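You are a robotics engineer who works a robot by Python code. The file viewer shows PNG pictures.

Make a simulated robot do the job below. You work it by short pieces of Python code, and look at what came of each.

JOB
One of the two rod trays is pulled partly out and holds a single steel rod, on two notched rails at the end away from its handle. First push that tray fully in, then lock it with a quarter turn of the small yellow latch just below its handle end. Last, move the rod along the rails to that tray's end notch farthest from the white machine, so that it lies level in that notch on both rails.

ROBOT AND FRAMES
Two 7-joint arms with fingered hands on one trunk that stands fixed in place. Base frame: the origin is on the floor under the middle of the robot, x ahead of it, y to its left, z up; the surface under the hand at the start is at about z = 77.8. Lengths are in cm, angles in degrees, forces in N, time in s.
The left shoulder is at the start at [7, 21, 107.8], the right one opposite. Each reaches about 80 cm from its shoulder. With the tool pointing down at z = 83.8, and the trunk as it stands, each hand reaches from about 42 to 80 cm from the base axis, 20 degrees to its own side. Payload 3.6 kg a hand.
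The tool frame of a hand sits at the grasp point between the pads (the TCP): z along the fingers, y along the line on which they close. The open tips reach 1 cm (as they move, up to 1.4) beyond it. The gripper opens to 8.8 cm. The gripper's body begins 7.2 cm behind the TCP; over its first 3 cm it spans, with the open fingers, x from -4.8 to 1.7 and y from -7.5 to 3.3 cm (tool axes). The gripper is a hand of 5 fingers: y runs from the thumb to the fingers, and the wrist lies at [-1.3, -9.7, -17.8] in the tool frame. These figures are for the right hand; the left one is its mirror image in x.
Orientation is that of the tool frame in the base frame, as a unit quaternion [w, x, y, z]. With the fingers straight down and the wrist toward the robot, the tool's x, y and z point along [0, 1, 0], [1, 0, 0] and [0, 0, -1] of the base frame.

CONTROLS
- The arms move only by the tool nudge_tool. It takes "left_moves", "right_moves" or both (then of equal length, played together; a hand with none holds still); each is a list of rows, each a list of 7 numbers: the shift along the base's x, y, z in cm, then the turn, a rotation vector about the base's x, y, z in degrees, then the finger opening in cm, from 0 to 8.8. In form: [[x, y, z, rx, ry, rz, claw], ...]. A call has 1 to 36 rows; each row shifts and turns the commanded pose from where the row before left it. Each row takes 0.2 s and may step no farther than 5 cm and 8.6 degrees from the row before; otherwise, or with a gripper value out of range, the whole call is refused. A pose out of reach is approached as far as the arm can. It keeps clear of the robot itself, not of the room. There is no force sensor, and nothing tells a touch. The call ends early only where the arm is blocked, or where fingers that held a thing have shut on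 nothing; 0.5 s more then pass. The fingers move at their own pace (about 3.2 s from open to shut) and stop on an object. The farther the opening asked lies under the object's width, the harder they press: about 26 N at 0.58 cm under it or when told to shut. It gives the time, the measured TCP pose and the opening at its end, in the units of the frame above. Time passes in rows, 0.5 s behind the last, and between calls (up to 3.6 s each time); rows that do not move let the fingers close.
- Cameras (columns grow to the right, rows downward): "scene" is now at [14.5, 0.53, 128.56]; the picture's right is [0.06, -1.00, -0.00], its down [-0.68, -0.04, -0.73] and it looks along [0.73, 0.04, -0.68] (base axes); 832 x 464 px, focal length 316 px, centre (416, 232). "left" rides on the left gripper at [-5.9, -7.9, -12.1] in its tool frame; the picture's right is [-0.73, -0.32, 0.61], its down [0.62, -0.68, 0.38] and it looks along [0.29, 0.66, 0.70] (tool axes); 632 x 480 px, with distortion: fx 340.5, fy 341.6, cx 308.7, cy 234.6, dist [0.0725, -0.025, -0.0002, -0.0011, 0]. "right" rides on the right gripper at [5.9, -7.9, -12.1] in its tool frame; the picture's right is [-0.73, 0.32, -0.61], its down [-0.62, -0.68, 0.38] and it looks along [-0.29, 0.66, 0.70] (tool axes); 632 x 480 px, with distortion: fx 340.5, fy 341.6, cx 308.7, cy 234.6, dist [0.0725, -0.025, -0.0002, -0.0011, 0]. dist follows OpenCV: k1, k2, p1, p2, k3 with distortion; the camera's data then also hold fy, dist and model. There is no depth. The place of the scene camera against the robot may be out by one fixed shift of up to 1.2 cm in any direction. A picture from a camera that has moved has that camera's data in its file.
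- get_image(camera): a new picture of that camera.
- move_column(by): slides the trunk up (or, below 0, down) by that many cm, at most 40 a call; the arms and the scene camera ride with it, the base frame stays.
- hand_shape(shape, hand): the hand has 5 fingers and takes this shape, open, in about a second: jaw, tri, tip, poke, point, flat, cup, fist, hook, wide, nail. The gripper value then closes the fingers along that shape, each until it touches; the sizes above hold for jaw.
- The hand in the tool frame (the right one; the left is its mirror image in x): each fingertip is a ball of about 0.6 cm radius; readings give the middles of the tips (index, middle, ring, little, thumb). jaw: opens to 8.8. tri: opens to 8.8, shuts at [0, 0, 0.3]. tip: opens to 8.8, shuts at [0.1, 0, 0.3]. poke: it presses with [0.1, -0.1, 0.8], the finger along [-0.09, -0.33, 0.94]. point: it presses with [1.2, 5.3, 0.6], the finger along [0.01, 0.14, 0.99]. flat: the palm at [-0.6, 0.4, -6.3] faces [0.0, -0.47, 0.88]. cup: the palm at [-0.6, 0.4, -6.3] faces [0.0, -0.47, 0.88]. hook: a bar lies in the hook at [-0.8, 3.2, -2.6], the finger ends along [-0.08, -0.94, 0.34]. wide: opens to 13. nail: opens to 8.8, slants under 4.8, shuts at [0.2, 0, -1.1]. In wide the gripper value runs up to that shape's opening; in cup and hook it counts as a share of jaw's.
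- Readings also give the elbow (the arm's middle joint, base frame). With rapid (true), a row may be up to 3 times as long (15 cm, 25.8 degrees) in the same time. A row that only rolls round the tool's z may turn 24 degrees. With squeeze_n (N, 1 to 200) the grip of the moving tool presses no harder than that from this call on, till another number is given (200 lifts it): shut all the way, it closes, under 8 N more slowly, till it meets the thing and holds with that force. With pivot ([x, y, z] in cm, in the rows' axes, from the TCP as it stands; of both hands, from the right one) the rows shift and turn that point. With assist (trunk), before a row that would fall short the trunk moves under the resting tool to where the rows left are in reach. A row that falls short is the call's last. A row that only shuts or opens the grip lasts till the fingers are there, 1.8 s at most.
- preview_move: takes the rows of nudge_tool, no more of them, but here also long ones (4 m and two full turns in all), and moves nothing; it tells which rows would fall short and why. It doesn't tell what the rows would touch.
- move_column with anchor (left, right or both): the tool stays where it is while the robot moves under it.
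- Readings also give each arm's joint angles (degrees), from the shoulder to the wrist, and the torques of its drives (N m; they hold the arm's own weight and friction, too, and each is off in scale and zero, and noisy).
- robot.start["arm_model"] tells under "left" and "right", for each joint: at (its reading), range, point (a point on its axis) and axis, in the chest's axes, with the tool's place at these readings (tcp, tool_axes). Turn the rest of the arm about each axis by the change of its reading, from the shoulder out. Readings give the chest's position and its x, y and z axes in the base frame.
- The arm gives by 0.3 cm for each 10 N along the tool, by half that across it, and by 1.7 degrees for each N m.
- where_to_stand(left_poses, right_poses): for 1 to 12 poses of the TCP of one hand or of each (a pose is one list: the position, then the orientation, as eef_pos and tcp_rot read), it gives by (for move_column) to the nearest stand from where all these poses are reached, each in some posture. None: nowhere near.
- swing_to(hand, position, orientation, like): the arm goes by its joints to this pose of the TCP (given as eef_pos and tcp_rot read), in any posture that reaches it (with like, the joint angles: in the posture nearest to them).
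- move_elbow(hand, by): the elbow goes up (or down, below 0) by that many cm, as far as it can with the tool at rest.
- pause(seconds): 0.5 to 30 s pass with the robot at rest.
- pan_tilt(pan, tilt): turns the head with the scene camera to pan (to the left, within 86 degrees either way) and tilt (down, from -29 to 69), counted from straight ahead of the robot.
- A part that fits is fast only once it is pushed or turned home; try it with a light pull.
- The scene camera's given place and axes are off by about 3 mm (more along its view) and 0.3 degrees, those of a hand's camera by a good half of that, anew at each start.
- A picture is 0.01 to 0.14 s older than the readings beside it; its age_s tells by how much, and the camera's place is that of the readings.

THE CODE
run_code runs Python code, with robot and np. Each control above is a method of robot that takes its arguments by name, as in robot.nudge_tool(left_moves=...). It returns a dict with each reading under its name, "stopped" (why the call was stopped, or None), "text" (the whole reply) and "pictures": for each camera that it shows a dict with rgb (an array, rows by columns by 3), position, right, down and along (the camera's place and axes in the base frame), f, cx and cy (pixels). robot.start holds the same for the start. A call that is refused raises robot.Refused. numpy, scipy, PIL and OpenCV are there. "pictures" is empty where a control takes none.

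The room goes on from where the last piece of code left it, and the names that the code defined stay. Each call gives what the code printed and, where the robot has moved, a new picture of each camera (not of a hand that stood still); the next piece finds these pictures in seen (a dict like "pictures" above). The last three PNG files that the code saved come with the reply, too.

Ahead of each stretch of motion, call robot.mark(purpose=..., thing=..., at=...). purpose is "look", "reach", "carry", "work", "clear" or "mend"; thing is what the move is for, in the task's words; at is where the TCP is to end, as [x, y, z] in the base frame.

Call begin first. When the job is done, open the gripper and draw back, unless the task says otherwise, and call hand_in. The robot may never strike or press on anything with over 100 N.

Request:
begin()

```text
The code runs in /workdir/runs/start0.
time: 0.0
left_eef_pos: [54.08, 17.57, 100.06]
left_tcp_rot: [0.0, 0.707, 0.707, -0.001]
left_width: 8.77
left_shape: jaw
left_fingertips: [[-0.49, 4.86, 0.23], [0.85, 5.02, 0.33], [2.3, 5.0, -0.01], [3.53, 4.86, -1.58], [0.0, -5.01, 0.13]]
left_joint angles: [103.3, 50.5, -87.5, 111.5, 70.0, -80.9, 62.3]
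left_joint torques: [12.36, -1.57, 6.69, -2.54, -0.54, 0.27, 0.03]
left_elbow: [28.27, 42.93, 112.94]
right_eef_pos: [48.64, -18.13, 101.19]
right_tcp_rot: [-0.001, 0.707, 0.707, 0.0]
right_width: 8.78
right_shape: jaw
right_fingertips: [[0.48, 4.87, 0.15], [-0.95, 5.02, 0.23], [-2.29, 4.98, 0.04], [-3.64, 4.73, -1.58], [0.03, -5.04, 0.14]]
right_joint angles: [113.9, 56.3, -94.8, 123.1, -104.9, 80.9, -111.7]
right_joint torques: [9.48, -1.77, 5.3, -2.02, -0.52, -0.18, 0.14]
right_elbow: [24.79, -45.06, 115.21]
trunk travel left (down, up): [-61.3, 32.7]
chest position: [0.3, 0.03, 107.71]
chest axes: [[1.0, -0.0002, -0.0028], [0.0002, 1.0, 0.0001], [0.0028, -0.0001, 1.0]]
head pan, tilt: [3.4, 43.0]
at 0 s; pictures: scene, right, left
```

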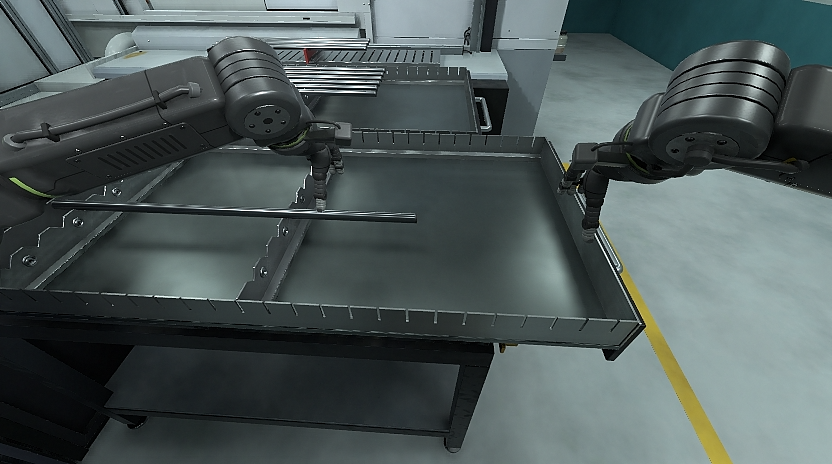

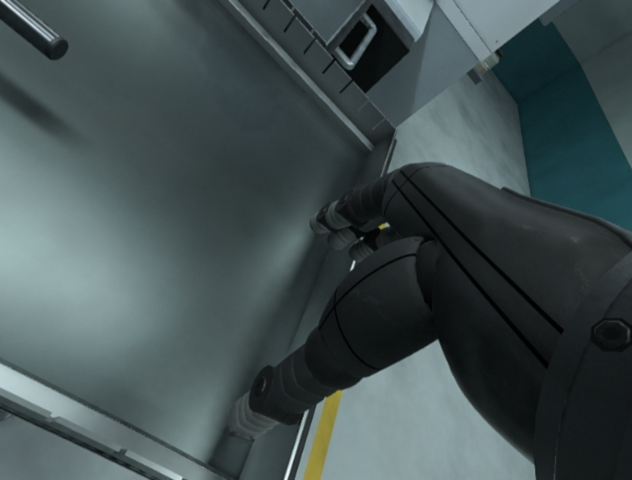

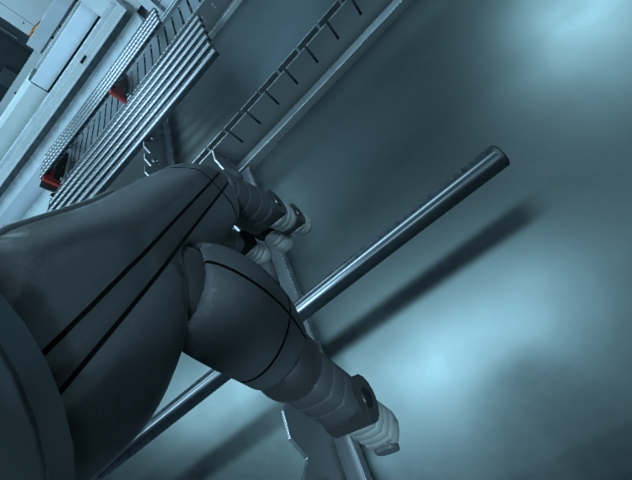

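```python
from PIL import Image
import cv2, json
S=robot.start
print(S.keys())
print(json.dumps(S['arm_model'],default=lambda o: np.asarray(o).tolist()))
for k,p in S['pictures'].items():
    print(k,{a:b for a,b in p.items() if a!='rgb'})
def crop(p,box,sc=4,name='c.png',gamma=1.0,grid=True):
    im=p['rgb'] if isinstance(p,dict) else p
    x0,y0,x1,y1=box
    c=im[y0:y1,x0:x1].astype(float)/255
    c=(np.clip(c,0,1)**gamma*255).astype(np.uint8)
    c=cv2.resize(c,None,fx=sc,fy=sc,interpolation=cv2.INTER_CUBIC)
    if grid:
        st=10 if sc>=6 else (20 if sc>=3 else 50)
        for x in range((x0//st+1)*st,x1,st):
            X=int((x-x0+0.5)*sc); cv2.line(c,(X,0),(X,8),(255,255,0),1); cv2.putText(c,str(x),(X-12,20),0,0.35,(255,255,0),1)
        for y in range((y0//st+1)*st,y1,st):
            Y=int((y-y0+0.5)*sc); cv2.line(c,(0,Y),(8,Y),(255,255,0),1); cv2.putText(c,str(y),(10,Y+4),0,0.35,(255,255,0),1)
    Image.fromarray(c).save(name)
sc0=S['pictures']['scene']
crop(sc0,(440,260,680,400),5,'a.png',0.6)
crop(sc0,(0,120,440,340),3,'b.png',0.7)
crop(sc0,(420,40,680,300),4,'c.png',0.7)
```

```text
dict_keys(['stopped', 'text', 'time', 'left_eef_pos', 'left_tcp_rot', 'left_width', 'left_shape', 'left_fingertips', 'left_joint angles', 'left_joint torques', 'left_elbow', 'right_eef_pos', 'right_tcp_rot', 'right_width', 'right_shape', 'right_fingertips', 'right_joint angles', 'right_joint torques', 'right_elbow', 'trunk travel left (down, up)', 'chest position', 'chest axes', 'head pan, tilt', 'pictures', 'arm_model'])
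{"left": {"at": [103.3, 50.47, -87.48, 111.45, 70.02, -80.95, 62.28], "range": [[-66.0, 170.0], [-23.0, 147.0], [-147.0, 147.0], [2.0, 144.0], [-164.0, 164.0], [-81.0, 81.0], [-172.0, 172.0]], "point": [[6.7, 14.24, 0.03], [6.7, 21.04, 0.03], [12.4, 28.13, 1.39], [27.84, 42.84, 5.22], [34.61, 36.11, 7.28], [43.75, 18.81, 10.3], [47.07, 18.81, 5.92]], "axis": [[0.0, -1.0, 0.0001], [-0.2327, 0.0001, 0.9726], [-0.6191, -0.7713, -0.1481], [0.2654, -0.0281, -0.9637], [-0.4615, 0.8739, -0.1526], [-0.7049, -0.4657, -0.5351], [-0.6046, -0.0002, 0.7966]], "slides": [false, false, false, false, false, false, false], "tcp": [53.5, 17.55, -7.45], "tool_axes": [[-0.0005, 1.0, -0.0002], [1.0, 0.0005, 0.0034], [0.0034, -0.0002, -1.0]]}, "right": {"at": [113.9, 56.27, -94.79, 123.06, -104.9, 80.94, -111.7], "range": [[-66.0, 170.0], [-23.0, 147.0], [-147.0, 147.0], [2.0, 144.0], [-164.0, 164.0], [-81.0, 81.0], [-172.0, 172.0]], "point": [[6.7, -14.23, 0.03], [6.7, -21.02, 0.03], [11.37, -28.68, 2.12], [24.56, -44.92, 7.74], [30.65, -37.52, 9.6], [38.3, -19.36, 11.5], [41.63, -19.36, 7.12]], "axis": [[0.0, -1.0, 0.0001], [0.4076, -0.0001, -0.9131], [0.5071, -0.8316, 0.2264], [-0.3428, 0.0464, 0.9383], [0.3862, 0.9175, 0.0957], [-0.7394, 0.3699, -0.5625], [0.6054, -0.0002, -0.7959]], "slides": [false, false, false, false, false, false, false], "tcp": [48.07, -18.1, -6.24], "tool_axes": [[0.0003, 1.0, 0.0], [1.0, -0.0003, 0.0045], [0.0045, 0.0, -1.0]]}}
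scene {'position': array([ 14.5 ,   0.53, 128.56]), 'right': array([ 5.830e-02, -9.983e-01, -2.000e-04]), 'down': array([-0.683 , -0.0397, -0.7293]), 'along': array([ 0.7281,  0.0426, -0.6841]), 'f': 316.0, 'cx': 416.0, 'cy': 232.0, 'age_s': 0.018}
right {'position': array([ 40.72, -12.23, 113.44]), 'right': array([ 0.3242, -0.7261,  0.6064]), 'down': array([-0.682 , -0.6236, -0.3821]), 'along': array([ 0.6556, -0.2897, -0.6973]), 'f': 340.5, 'cx': 308.7, 'cy': 234.6, 'fy': 341.6, 'dist': array([ 0.0725, -0.025 , -0.0002, -0.0011,  0.    ]), 'model': 'radial', 'age_s': 0.021}
left {'position': array([ 46.31,  11.66, 112.09]), 'right': array([-0.3238, -0.7266, -0.6059]), 'down': array([-0.6831,  0.6227, -0.3818]), 'along': array([ 0.6546,  0.2903, -0.6979]), 'f': 340.5, 'cx': 308.7, 'cy': 234.6, 'fy': 341.6, 'dist': array([ 0.0725, -0.025 , -0.0002, -0.0011,  0.    ]), 'model': 'radial', 'age_s': 0.016}
at 0 s; pictures: a.png, b.png, c.png
```

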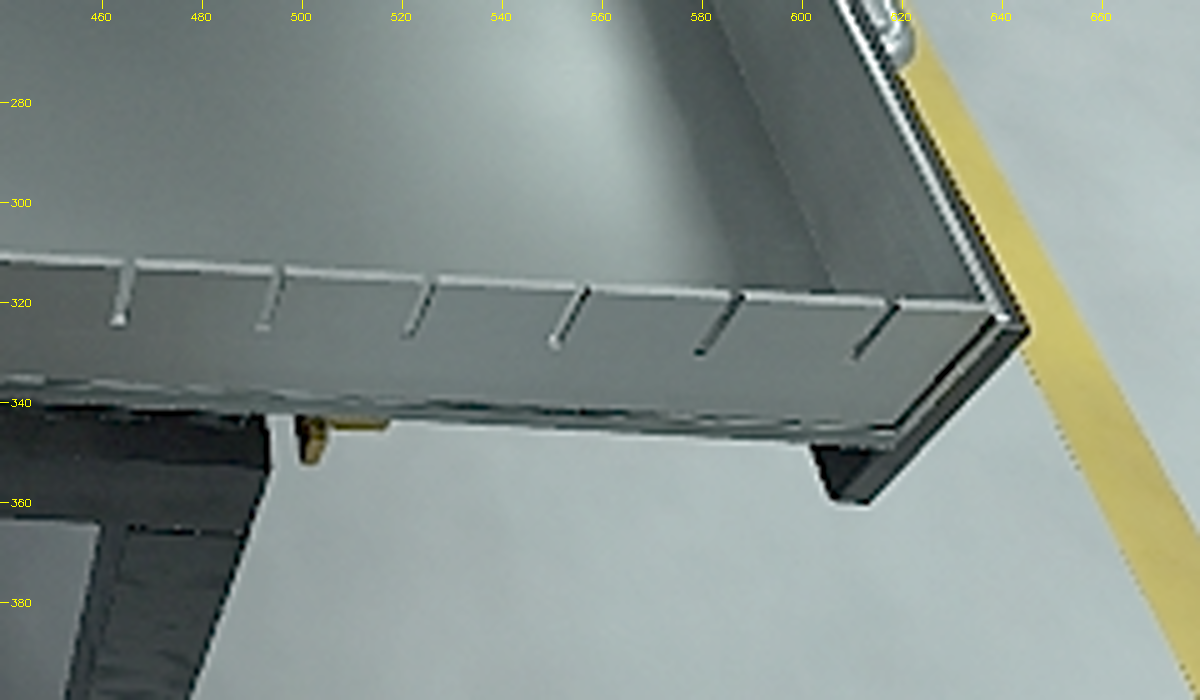

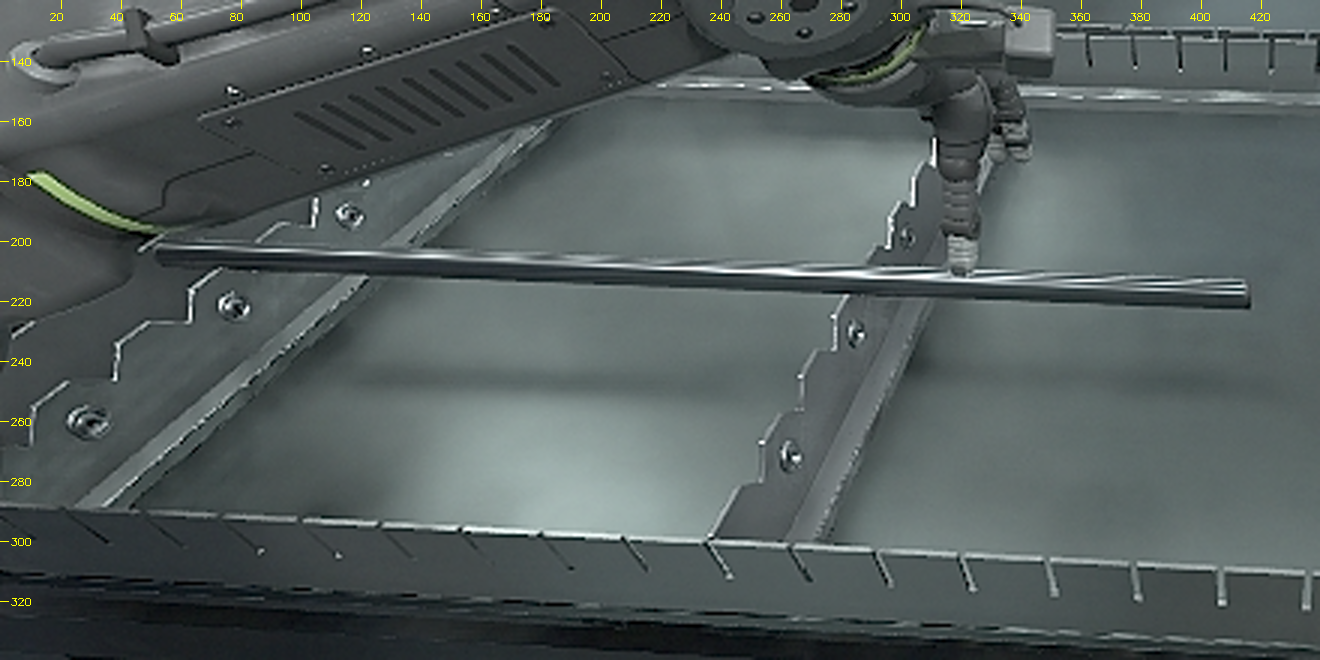

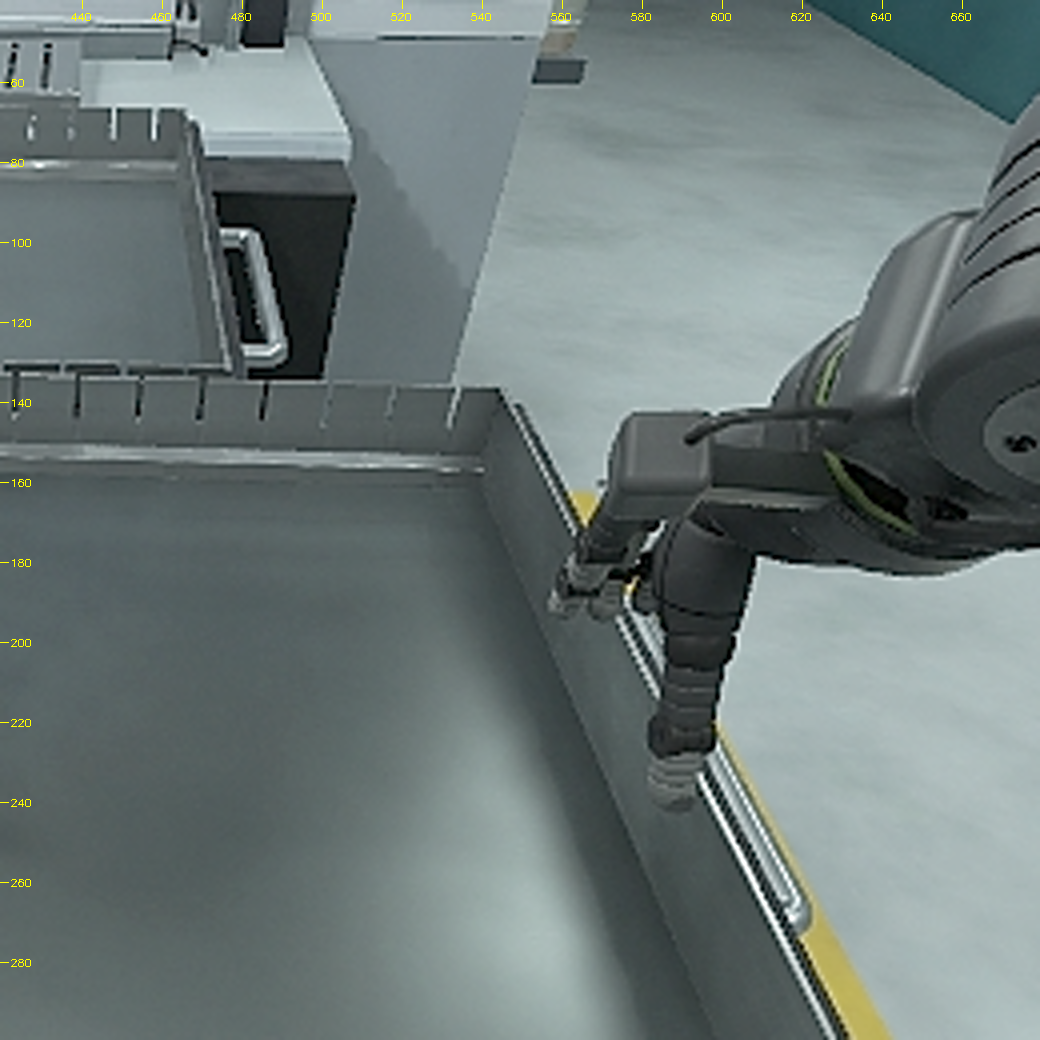

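```python
from scipy.spatial.transform import Rotation as Rot
def ray(p,uv):
    u,v=uv
    if 'dist' in p:
        K=np.array([[p['f'],0,p['cx']],[0,p['fy'],p['cy']],[0,0,1]])
        n=cv2.undistortPoints(np.array([[[u,v]]],float),K,np.array(p['dist'],float))[0,0]
    else:
        n=np.array([(u-p['cx'])/p['f'],(v-p['cy'])/p['f']])
    d=n[0]*np.array(p['right'])+n[1]*np.array(p['down'])+np.array(p['along'])
    return np.array(p['position'],float),d/np.linalg.norm(d)
def proj(p,X):
    X=np.atleast_2d(np.array(X,float))-np.array(p['position'])
    x=X@np.array(p['right']);y=X@np.array(p['down']);z=X@np.array(p['along'])
    x=x/z;y=y/z
    if 'dist' in p:
        k1,k2,p1,p2,k3=p['dist'];r2=x*x+y*y;s=1+k1*r2+k2*r2*r2+k3*r2**3
        xd=x*s+2*p1*x*y+p2*(r2+2*x*x);yd=y*s+p1*(r2+2*y*y)+2*p2*x*y
        return np.stack([p['f']*xd+p['cx'],p['fy']*yd+p['cy']],1).squeeze()
    return np.stack([p['f']*x+p['cx'],p['f']*y+p['cy']],1).squeeze()
def hit(p,uv,ax,val):
    o,d=ray(p,uv);return o+d*(val-o[ax])/d[ax]
def tri(*pairs):
    A=np.zeros((3,3));b=np.zeros(3);R=[]
    for p,uv in pairs:
        o,d=ray(p,uv);M=np.eye(3)-np.outer(d,d);A+=M;b+=M@o;R.append((o,M))
    X=np.linalg.solve(A,b)
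    return X.round(2),[round(float(np.linalg.norm(M@(X-o))),2) for o,M in R]
r0=S['pictures']['right'];l0=S['pictures']['left']
crop(r0,(220,0,480,200),5,'a.png',0.7)
crop(r0,(0,0,632,480),2,'b.png',0.7)
crop(l0,(0,0,632,480),2,'c.png',0.7)
np.set_printoptions(precision=2,suppress=True)
```

```text
at 0 s; pictures: a.png, b.png, c.png
```

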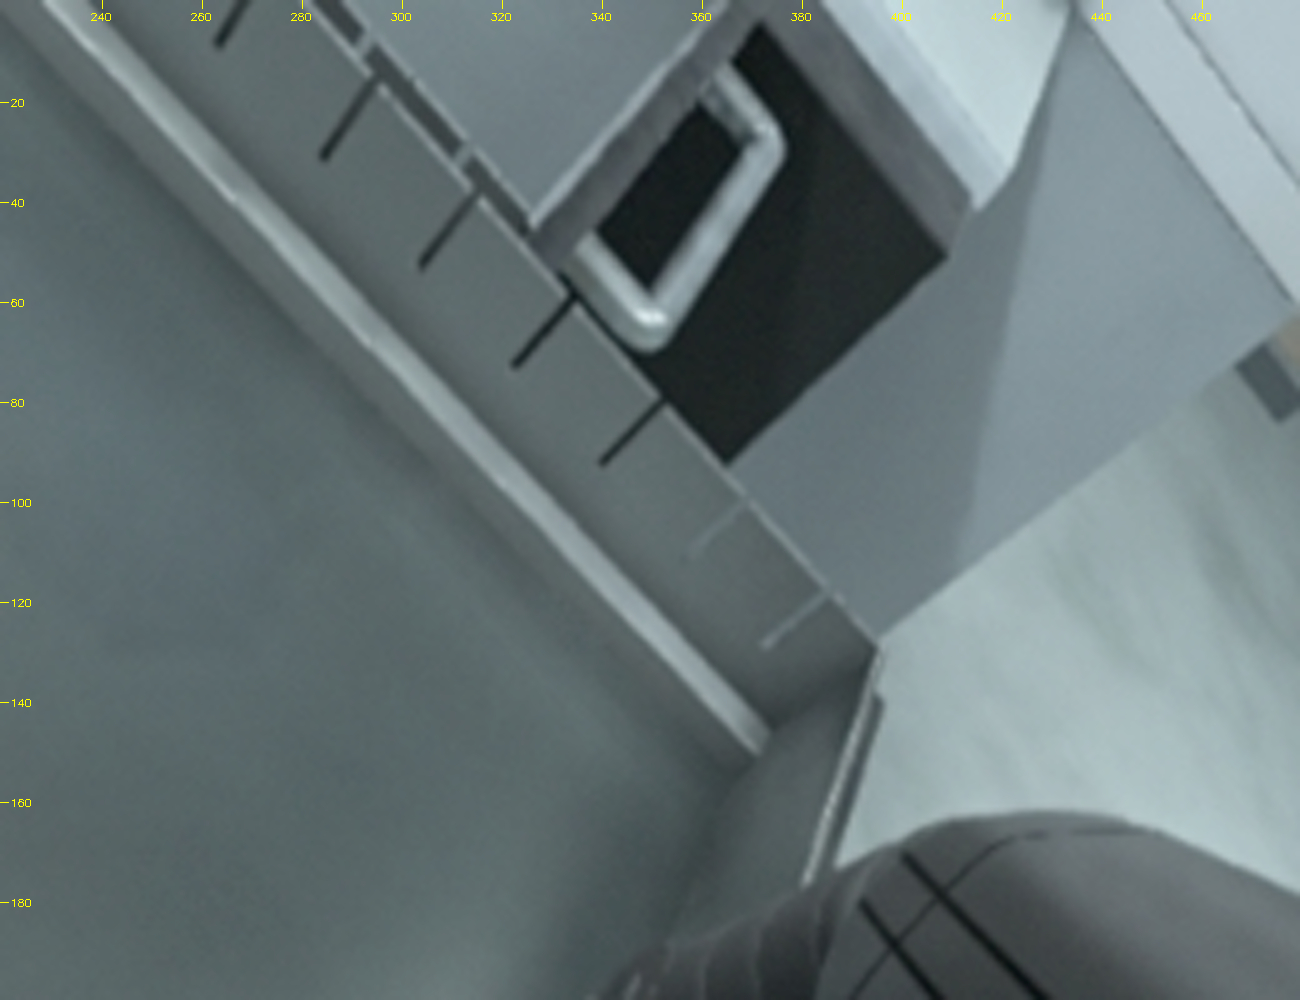

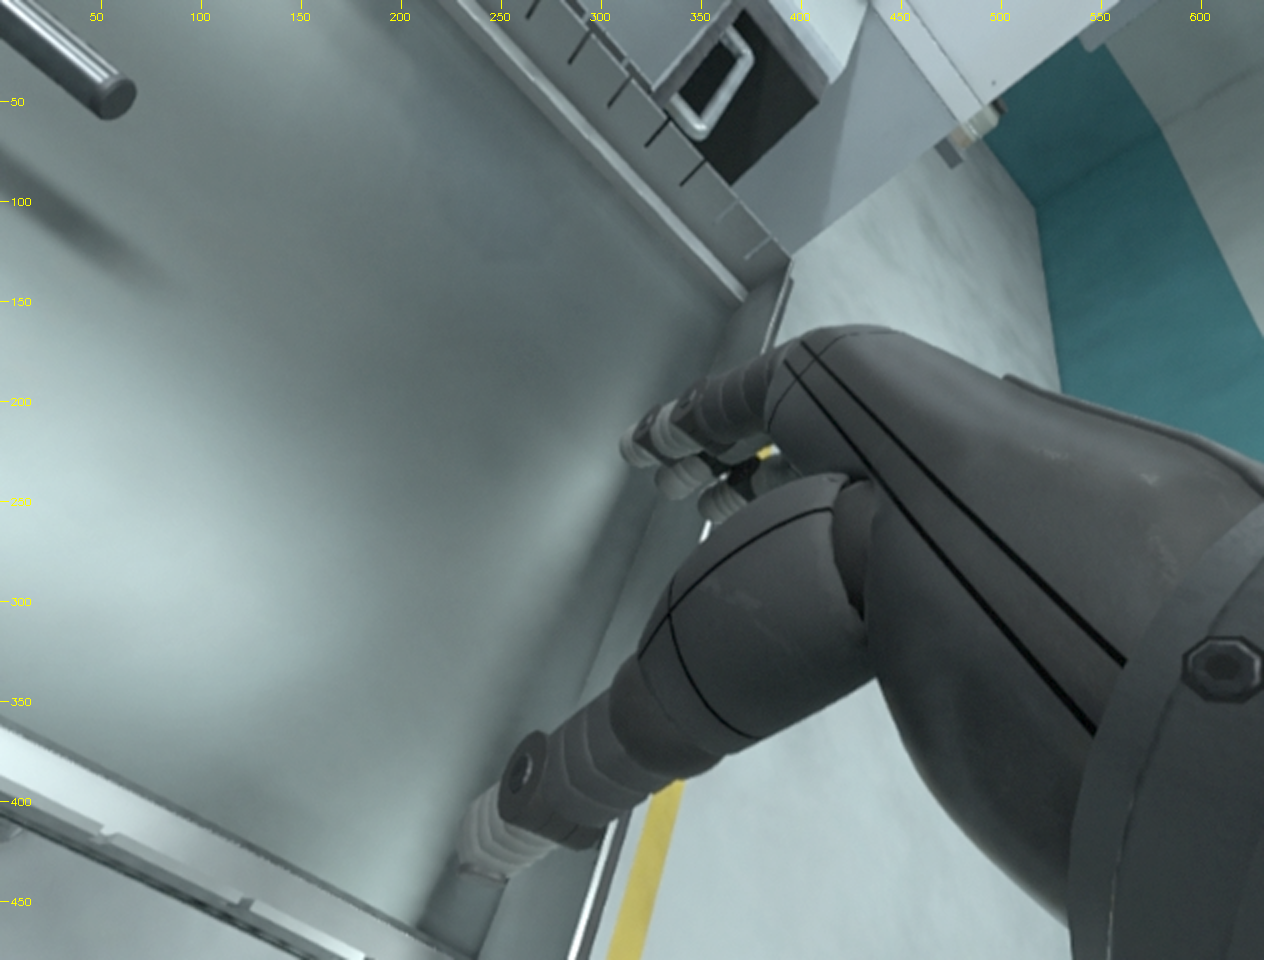

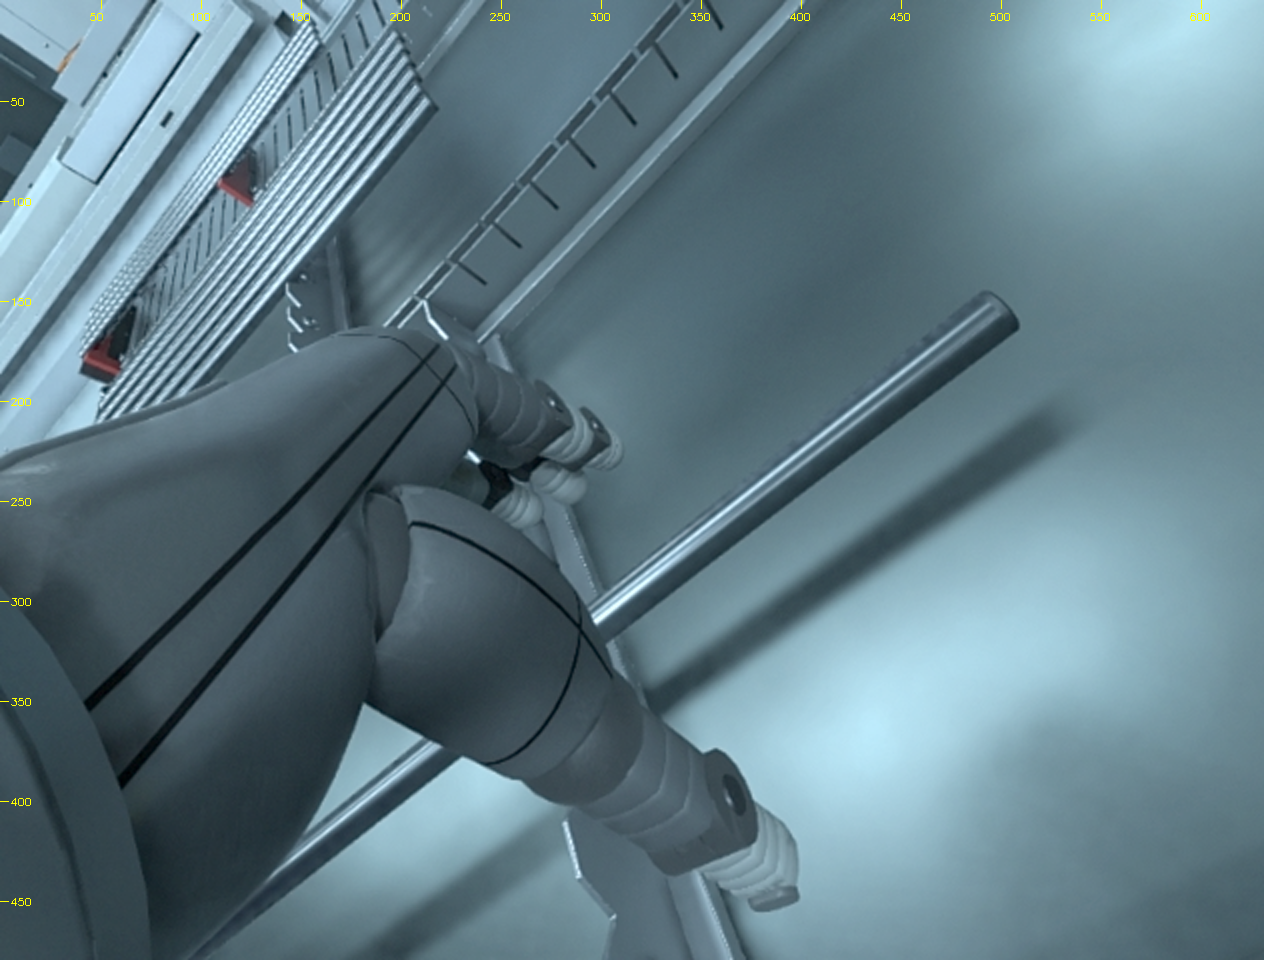

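```python
print('rod end',tri((sc0,(416,217.5)),(r0,(58.5,48)),(l0,(501,154))), tri((r0,(58.5,48)),(l0,(501,154))))
print('far corner',tri((sc0,(544,136.5)),(r0,(395,128))))
print('other tray corner',tri((sc0,(477,131.5)),(r0,(326,44))))
print('other handle near',tri((sc0,(489,127.5)),(r0,(350,65))))
print('other handle far',tri((sc0,(483,98.5)),(r0,(374,27))))
print('slot bottom',tri((sc0,(532,146)),(r0,(372,129))))
for z in (84,85,86,87):
    print(z,[hit(sc0,uv,2,z) for uv in [(544,136.5),(639,321),(645,325),(0,288),(400,308.5),(477,131.5)]])
```

```text
rod end (array([64.25,  4.04, 85.68]), [0.62, 0.17, 0.49]) (array([64.38,  4.39, 85.37]), [0.14, 0.14])
far corner (array([ 89.79, -26.83,  91.72]), [0.4, 0.4])
other tray corner (array([ 98.31, -11.47,  88.57]), [0.34, 0.34])
other handle near (array([114.6 , -17.5 ,  82.32]), [0.38, 0.38])
other handle far (array([135.69, -17.2 ,  83.74]), [0.55, 0.55])
slot bottom (array([ 88.76, -24.33,  89.55]), [0.4, 0.4])
84 [array([106.56, -33.08,  84.  ]), array([ 43.39, -33.18,  84.  ]), array([ 42.72, -33.8 ,  84.  ]), array([43.56, 74.5 , 84.  ]), array([43.48,  4.86, 84.  ]), array([108.76, -13.02,  84.  ])]
85 [array([104.49, -32.32,  85.  ]), array([ 42.75, -32.43,  85.  ]), array([ 42.09, -33.03,  85.  ]), array([42.91, 72.84, 85.  ]), array([42.83,  4.76, 85.  ]), array([106.65, -12.71,  85.  ])]
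86 [array([102.43, -31.57,  86.  ]), array([ 42.1 , -31.67,  86.  ]), array([ 41.46, -32.26,  86.  ]), array([42.26, 71.18, 86.  ]), array([42.18,  4.66, 86.  ]), array([104.53, -12.41,  86.  ])]
87 [array([100.36, -30.81,  87.  ]), array([ 41.45, -30.91,  87.  ]), array([ 40.82, -31.49,  87.  ]), array([41.61, 69.52, 87.  ]), array([41.53,  4.56, 87.  ]), array([102.42, -12.11,  87.  ])]
at 0 s; pictures: none, as the robot has not moved
```

```python
def R_of(q): return Rot.from_quat([q[1],q[2],q[3],q[0]])
def tips(S,h): return np.array(S[h+'_eef_pos'])+R_of(S[h+'_tcp_rot']).apply(np.array(S[h+'_fingertips']))
def overlay(p,box,sc,name,pts=(),lines=(),gamma=0.7,rad=None):
    crop(p,box,sc,name,gamma)
    c=np.array(Image.open(name));x0,y0=box[:2]
    f=lambda uv:(int(round((uv[0]-x0+.5)*sc)),int(round((uv[1]-y0+.5)*sc)))
    for X in pts:
        r=3 if rad is None else int(rad*p['f']/np.dot(np.array(X)-p['position'],p['along'])*sc)
        cv2.circle(c,f(proj(p,X)),r,(255,0,0),1)
    for a,b in lines:
        P=proj(p,np.linspace(a,b,20))
        for i in range(19): cv2.line(c,f(P[i]),f(P[i+1]),(255,60,60),1)
    Image.fromarray(c).save(name)
overlay(sc0,(540,160,630,250),10,'a.png',tips(S,'right'),rad=0.6)
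overlay(sc0,(280,130,370,220),10,'b.png',tips(S,'left'),rad=0.6)
overlay(r0,(200,180,400,480),4,'c.png',tips(S,'right'),rad=0.6)
```

```text
at 0 s; pictures: a.png, b.png, c.png
```

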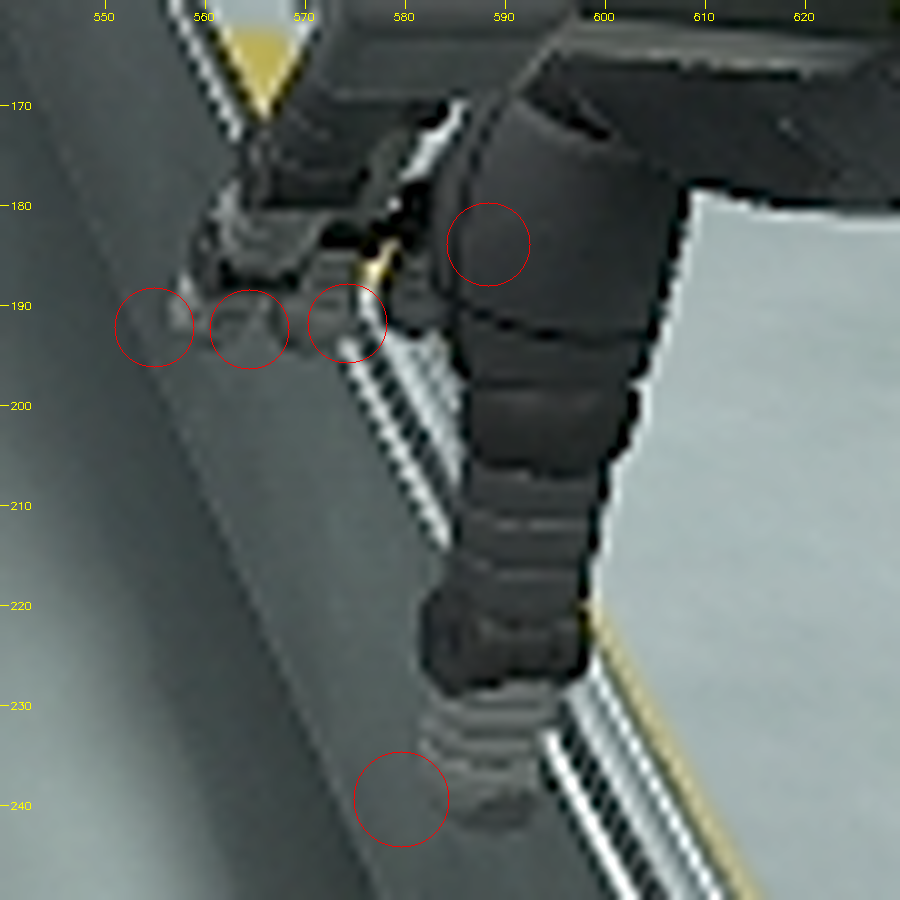

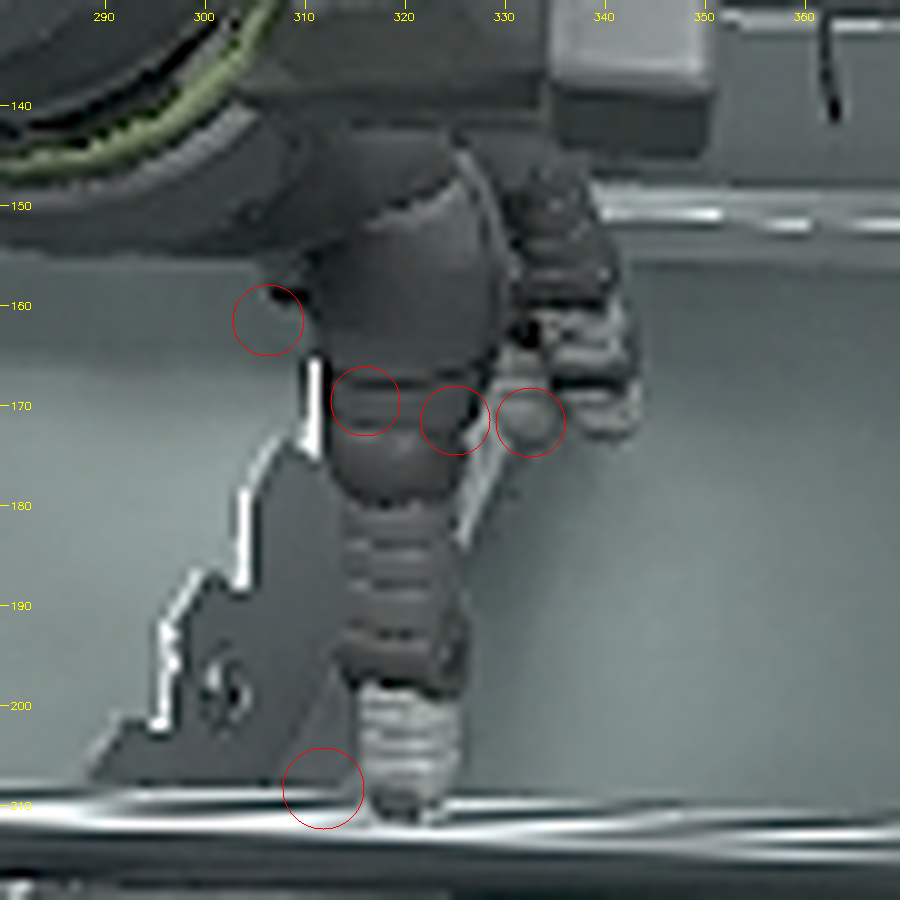

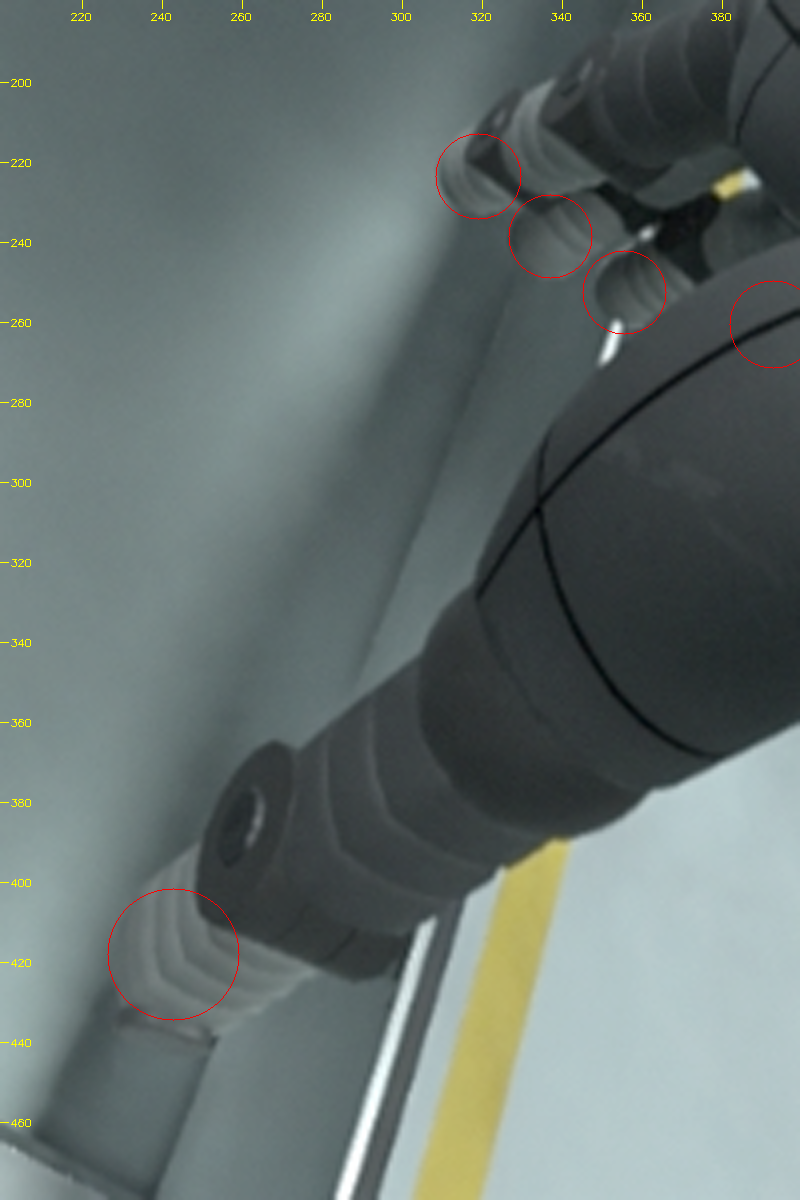

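```python
from scipy.optimize import least_squares
TR=tips(S,'right');TL=tips(S,'left')
obs=[(TR[0],(561,189.8)),(TR[1],(571,190.5)),(TR[4],(587.5,237)),(TL[0],(340,170)),(TL[1],(332.3,170.5)),(TL[4],(320,207)),([64.38,4.39,85.37],(416,217.5))]
def adj(p,x):
    q=dict(p);q['position']=np.array(p['position'])+x[:3]
    if len(x)>3:
        B=np.array([p['right'],p['down'],p['along']]).T
        B=B@Rot.from_rotvec(np.radians(x[3:6])).as_matrix()
        q['right'],q['down'],q['along']=B.T
    return q
def res(x):
    q=adj(sc0,x)
    return np.concatenate([proj(q,X)-uv for X,uv in obs]+[x[:3]/1.0,x[3:]/0.25])
o=least_squares(res,np.zeros(6));print(o.x,o.fun)
CAL=o.x
s0=adj(sc0,CAL)
print('rod end',tri((s0,(416,217.5)),(r0,(58.5,48)),(l0,(501,154))))
print('far corner',tri((s0,(544,136.5)),(r0,(395,128))))
print('other tray corner',tri((s0,(477,131.5)),(r0,(326,44))))
print('other handle near',tri((s0,(489,127.5)),(r0,(350,65))))
print('other handle far',tri((s0,(483,98.5)),(r0,(374,27))))
print('slot bottom',tri((s0,(532,146)),(r0,(372,129))))
for z in (84,85,86,87):
    print(z,[hit(s0,uv,2,z) for uv in [(544,136.5),(639,321),(645,325),(0,288),(400,308.5),(477,131.5)]])
    print('   r',[hit(r0,uv,2,z) for uv in [(395,128),(286,478),(52,416),(122,451)]])
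    print('   slots',[hit(s0,uv,2,z) for uv in [(465,311.5),(495.5,313.5),(526,315.5),(557,317),(588,318.5),(619,320)]])
```

```text
[-0.47  1.05  0.   -0.02 -0.03  0.07] [ 0.48  0.52 -0.16 -0.01 -0.32 -0.15 -0.5   0.42 -0.33 -0.31  0.08 -0.46
  0.8   0.09 -0.47  1.05  0.   -0.09 -0.12  0.28]
rod end (array([64.39,  4.45, 85.37]), [0.1, 0.15, 0.15])
far corner (array([ 99.37, -29.55,  87.08]), [0.08, 0.08])
other tray corner (array([104.08, -11.34,  85.8 ]), [0.11, 0.11])
other handle near (array([122.4 , -17.98,  78.73]), [0.12, 0.12])
other handle far (array([143.08, -17.44,  81.09]), [0.23, 0.23])
slot bottom (array([ 99.52, -27.03,  83.86]), [0.19, 0.19])
84 [array([105.89, -31.96,  84.  ]), array([ 42.86, -32.06,  84.  ]), array([ 42.19, -32.67,  84.  ]), array([43.16, 75.72, 84.  ]), array([43.  ,  5.94, 84.  ]), array([108.15, -11.94,  84.  ])]
   r [array([106.04, -31.49,  84.  ]), array([ 45.5 , -32.08,  84.  ]), array([ 42.36, -14.07,  84.  ]), array([ 42.32, -18.99,  84.  ])]
   slots [array([43.03, -4.65, 84.  ]), array([42.94, -9.55, 84.  ]), array([ 42.85, -14.4 ,  84.  ]), array([ 42.85, -19.3 ,  84.  ]), array([ 42.86, -24.15,  84.  ]), array([ 42.86, -28.97,  84.  ])]
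85 [array([103.83, -31.2 ,  85.  ]), array([ 42.21, -31.3 ,  85.  ]), array([ 41.56, -31.9 ,  85.  ]), array([42.51, 74.06, 85.  ]), array([42.35,  5.85, 85.  ]), array([106.04, -11.64,  85.  ])]
   r [array([103.82, -30.83,  85.  ]), array([ 45.34, -31.41,  85.  ]), array([ 42.3 , -14.01,  85.  ]), array([ 42.27, -18.76,  85.  ])]
   slots [array([42.38, -4.51, 85.  ]), array([42.29, -9.3 , 85.  ]), array([ 42.2 , -14.04,  85.  ]), array([ 42.2 , -18.83,  85.  ]), array([ 42.21, -23.58,  85.  ]), array([ 42.21, -28.29,  85.  ])]
86 [array([101.77, -30.45,  86.  ]), array([ 41.57, -30.55,  86.  ]), array([ 40.93, -31.14,  86.  ]), array([41.85, 72.4 , 86.  ]), array([41.7 ,  5.75, 86.  ]), array([103.93, -11.33,  86.  ])]
   r [array([101.6 , -30.18,  86.  ]), array([ 45.17, -30.73,  86.  ]), array([ 42.25, -13.94,  86.  ]), array([ 42.21, -18.53,  86.  ])]
   slots [array([41.73, -4.37, 86.  ]), array([41.64, -9.05, 86.  ]), array([ 41.55, -13.68,  86.  ]), array([ 41.56, -18.36,  86.  ]), array([ 41.56, -23.  ,  86.  ]), array([ 41.57, -27.6 ,  86.  ])]
87 [array([ 99.71, -29.7 ,  87.  ]), array([ 40.92, -29.79,  87.  ]), array([ 40.29, -30.37,  87.  ]), array([41.2 , 70.73, 87.  ]), array([41.05,  5.65, 87.  ]), array([101.81, -11.03,  87.  ])]
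   r [array([ 99.38, -29.53,  87.  ]), array([ 45.01, -30.06,  87.  ]), array([ 42.19, -13.88,  87.  ]), array([ 42.16, -18.3 ,  87.  ])]
   slots [array([41.08, -4.23, 87.  ]), array([40.99, -8.8 , 87.  ]), array([ 40.91, -13.32,  87.  ]), array([ 40.91, -17.89,  87.  ]), array([ 40.92, -22.42,  87.  ]), array([ 40.92, -26.91,  87.  ])]
at 0 s; pictures: none, as the robot has not moved
```

```python
def avg(cam,n=6):
    ps=[]
    for i in range(n):
        r=robot.get_image(camera=cam)
        ps.append(r['pictures'][cam])
    p=dict(ps[-1]);p['rgb']=np.mean([q['rgb'].astype(float) for q in ps],0)
    return adj(p,CAL) if cam=='scene' else p
s0=avg('scene',8)
crop(s0,(470,325,540,375),16,'a.png',0.5)
crop(s0,(340,280,680,464),4,'b.png',0.45)
crop(s0,(440,55,520,150),10,'c.png',0.7)
for z in (79,80,81,82):
    print(z,[hit(s0,uv,2,z) for uv in [(489,127.5),(483,98.5),(619.5,268)]],[hit(r0,uv,2,z) for uv in [(350,65),(374,27)]])
print([hit(s0,uv,0,42.1) for uv in [(639,321),(619,345),(618,349),(613,360),(645,325),(493,343),(493,353),(501,352),(516,345)]])
print([hit(s0,uv,1,-32.3) for uv in [(645,325),(613,360)]])
print([hit(s0,uv,1,-11.6) for uv in [(493,343),(493,353),(501,352),(499,343),(488,366),(462,436)]])
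print(hit(s0,(453,453),2,0))
```

```text
79 [array([122.08, -17.95,  79.  ]), array([149.39, -18.46,  79.  ]), array([ 58.36, -37.4 ,  79.  ])] [array([121.47, -17.89,  79.  ]), array([148.94, -17.63,  79.  ])]
80 [array([119.9 , -17.56,  80.  ]), array([146.66, -18.06,  80.  ]), array([ 57.47, -36.61,  80.  ])] [array([119.12, -17.73,  80.  ]), array([145.79, -17.48,  80.  ])]
81 [array([117.72, -17.16,  81.  ]), array([143.93, -17.65,  81.  ]), array([ 56.57, -35.82,  81.  ])] [array([116.78, -17.56,  81.  ]), array([142.65, -17.32,  81.  ])]
82 [array([115.54, -16.77,  82.  ]), array([141.2 , -17.25,  82.  ]), array([ 55.68, -35.04,  82.  ])] [array([114.43, -17.4 ,  82.  ]), array([139.51, -17.16,  82.  ])]
[array([ 42.1 , -31.17,  85.17]), array([ 42.1 , -31.42,  77.56]), array([ 42.1 , -31.84,  76.18]), array([ 42.1 , -32.7 ,  72.06]), array([ 42.1 , -32.56,  84.14]), array([ 42.1 , -10.37,  75.95]), array([ 42.1 , -10.98,  72.23]), array([ 42.1 , -12.35,  72.78]), array([ 42.1 , -14.45,  75.67])]
[array([ 41.88, -32.3 ,  84.48]), array([ 41.77, -32.3 ,  72.72])]
[array([ 44.98, -11.6 ,  70.54]), array([ 43.48, -11.6 ,  69.46]), array([ 40.59, -11.6 ,  75.78]), array([ 42.52, -11.6 ,  75.27]), array([ 43.66, -11.6 ,  63.3 ]), array([ 44.63, -11.6 ,   8.78])]
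[41.66 -9.26  0.  ]
at 0 s; pictures: a.png, b.png, c.png
```

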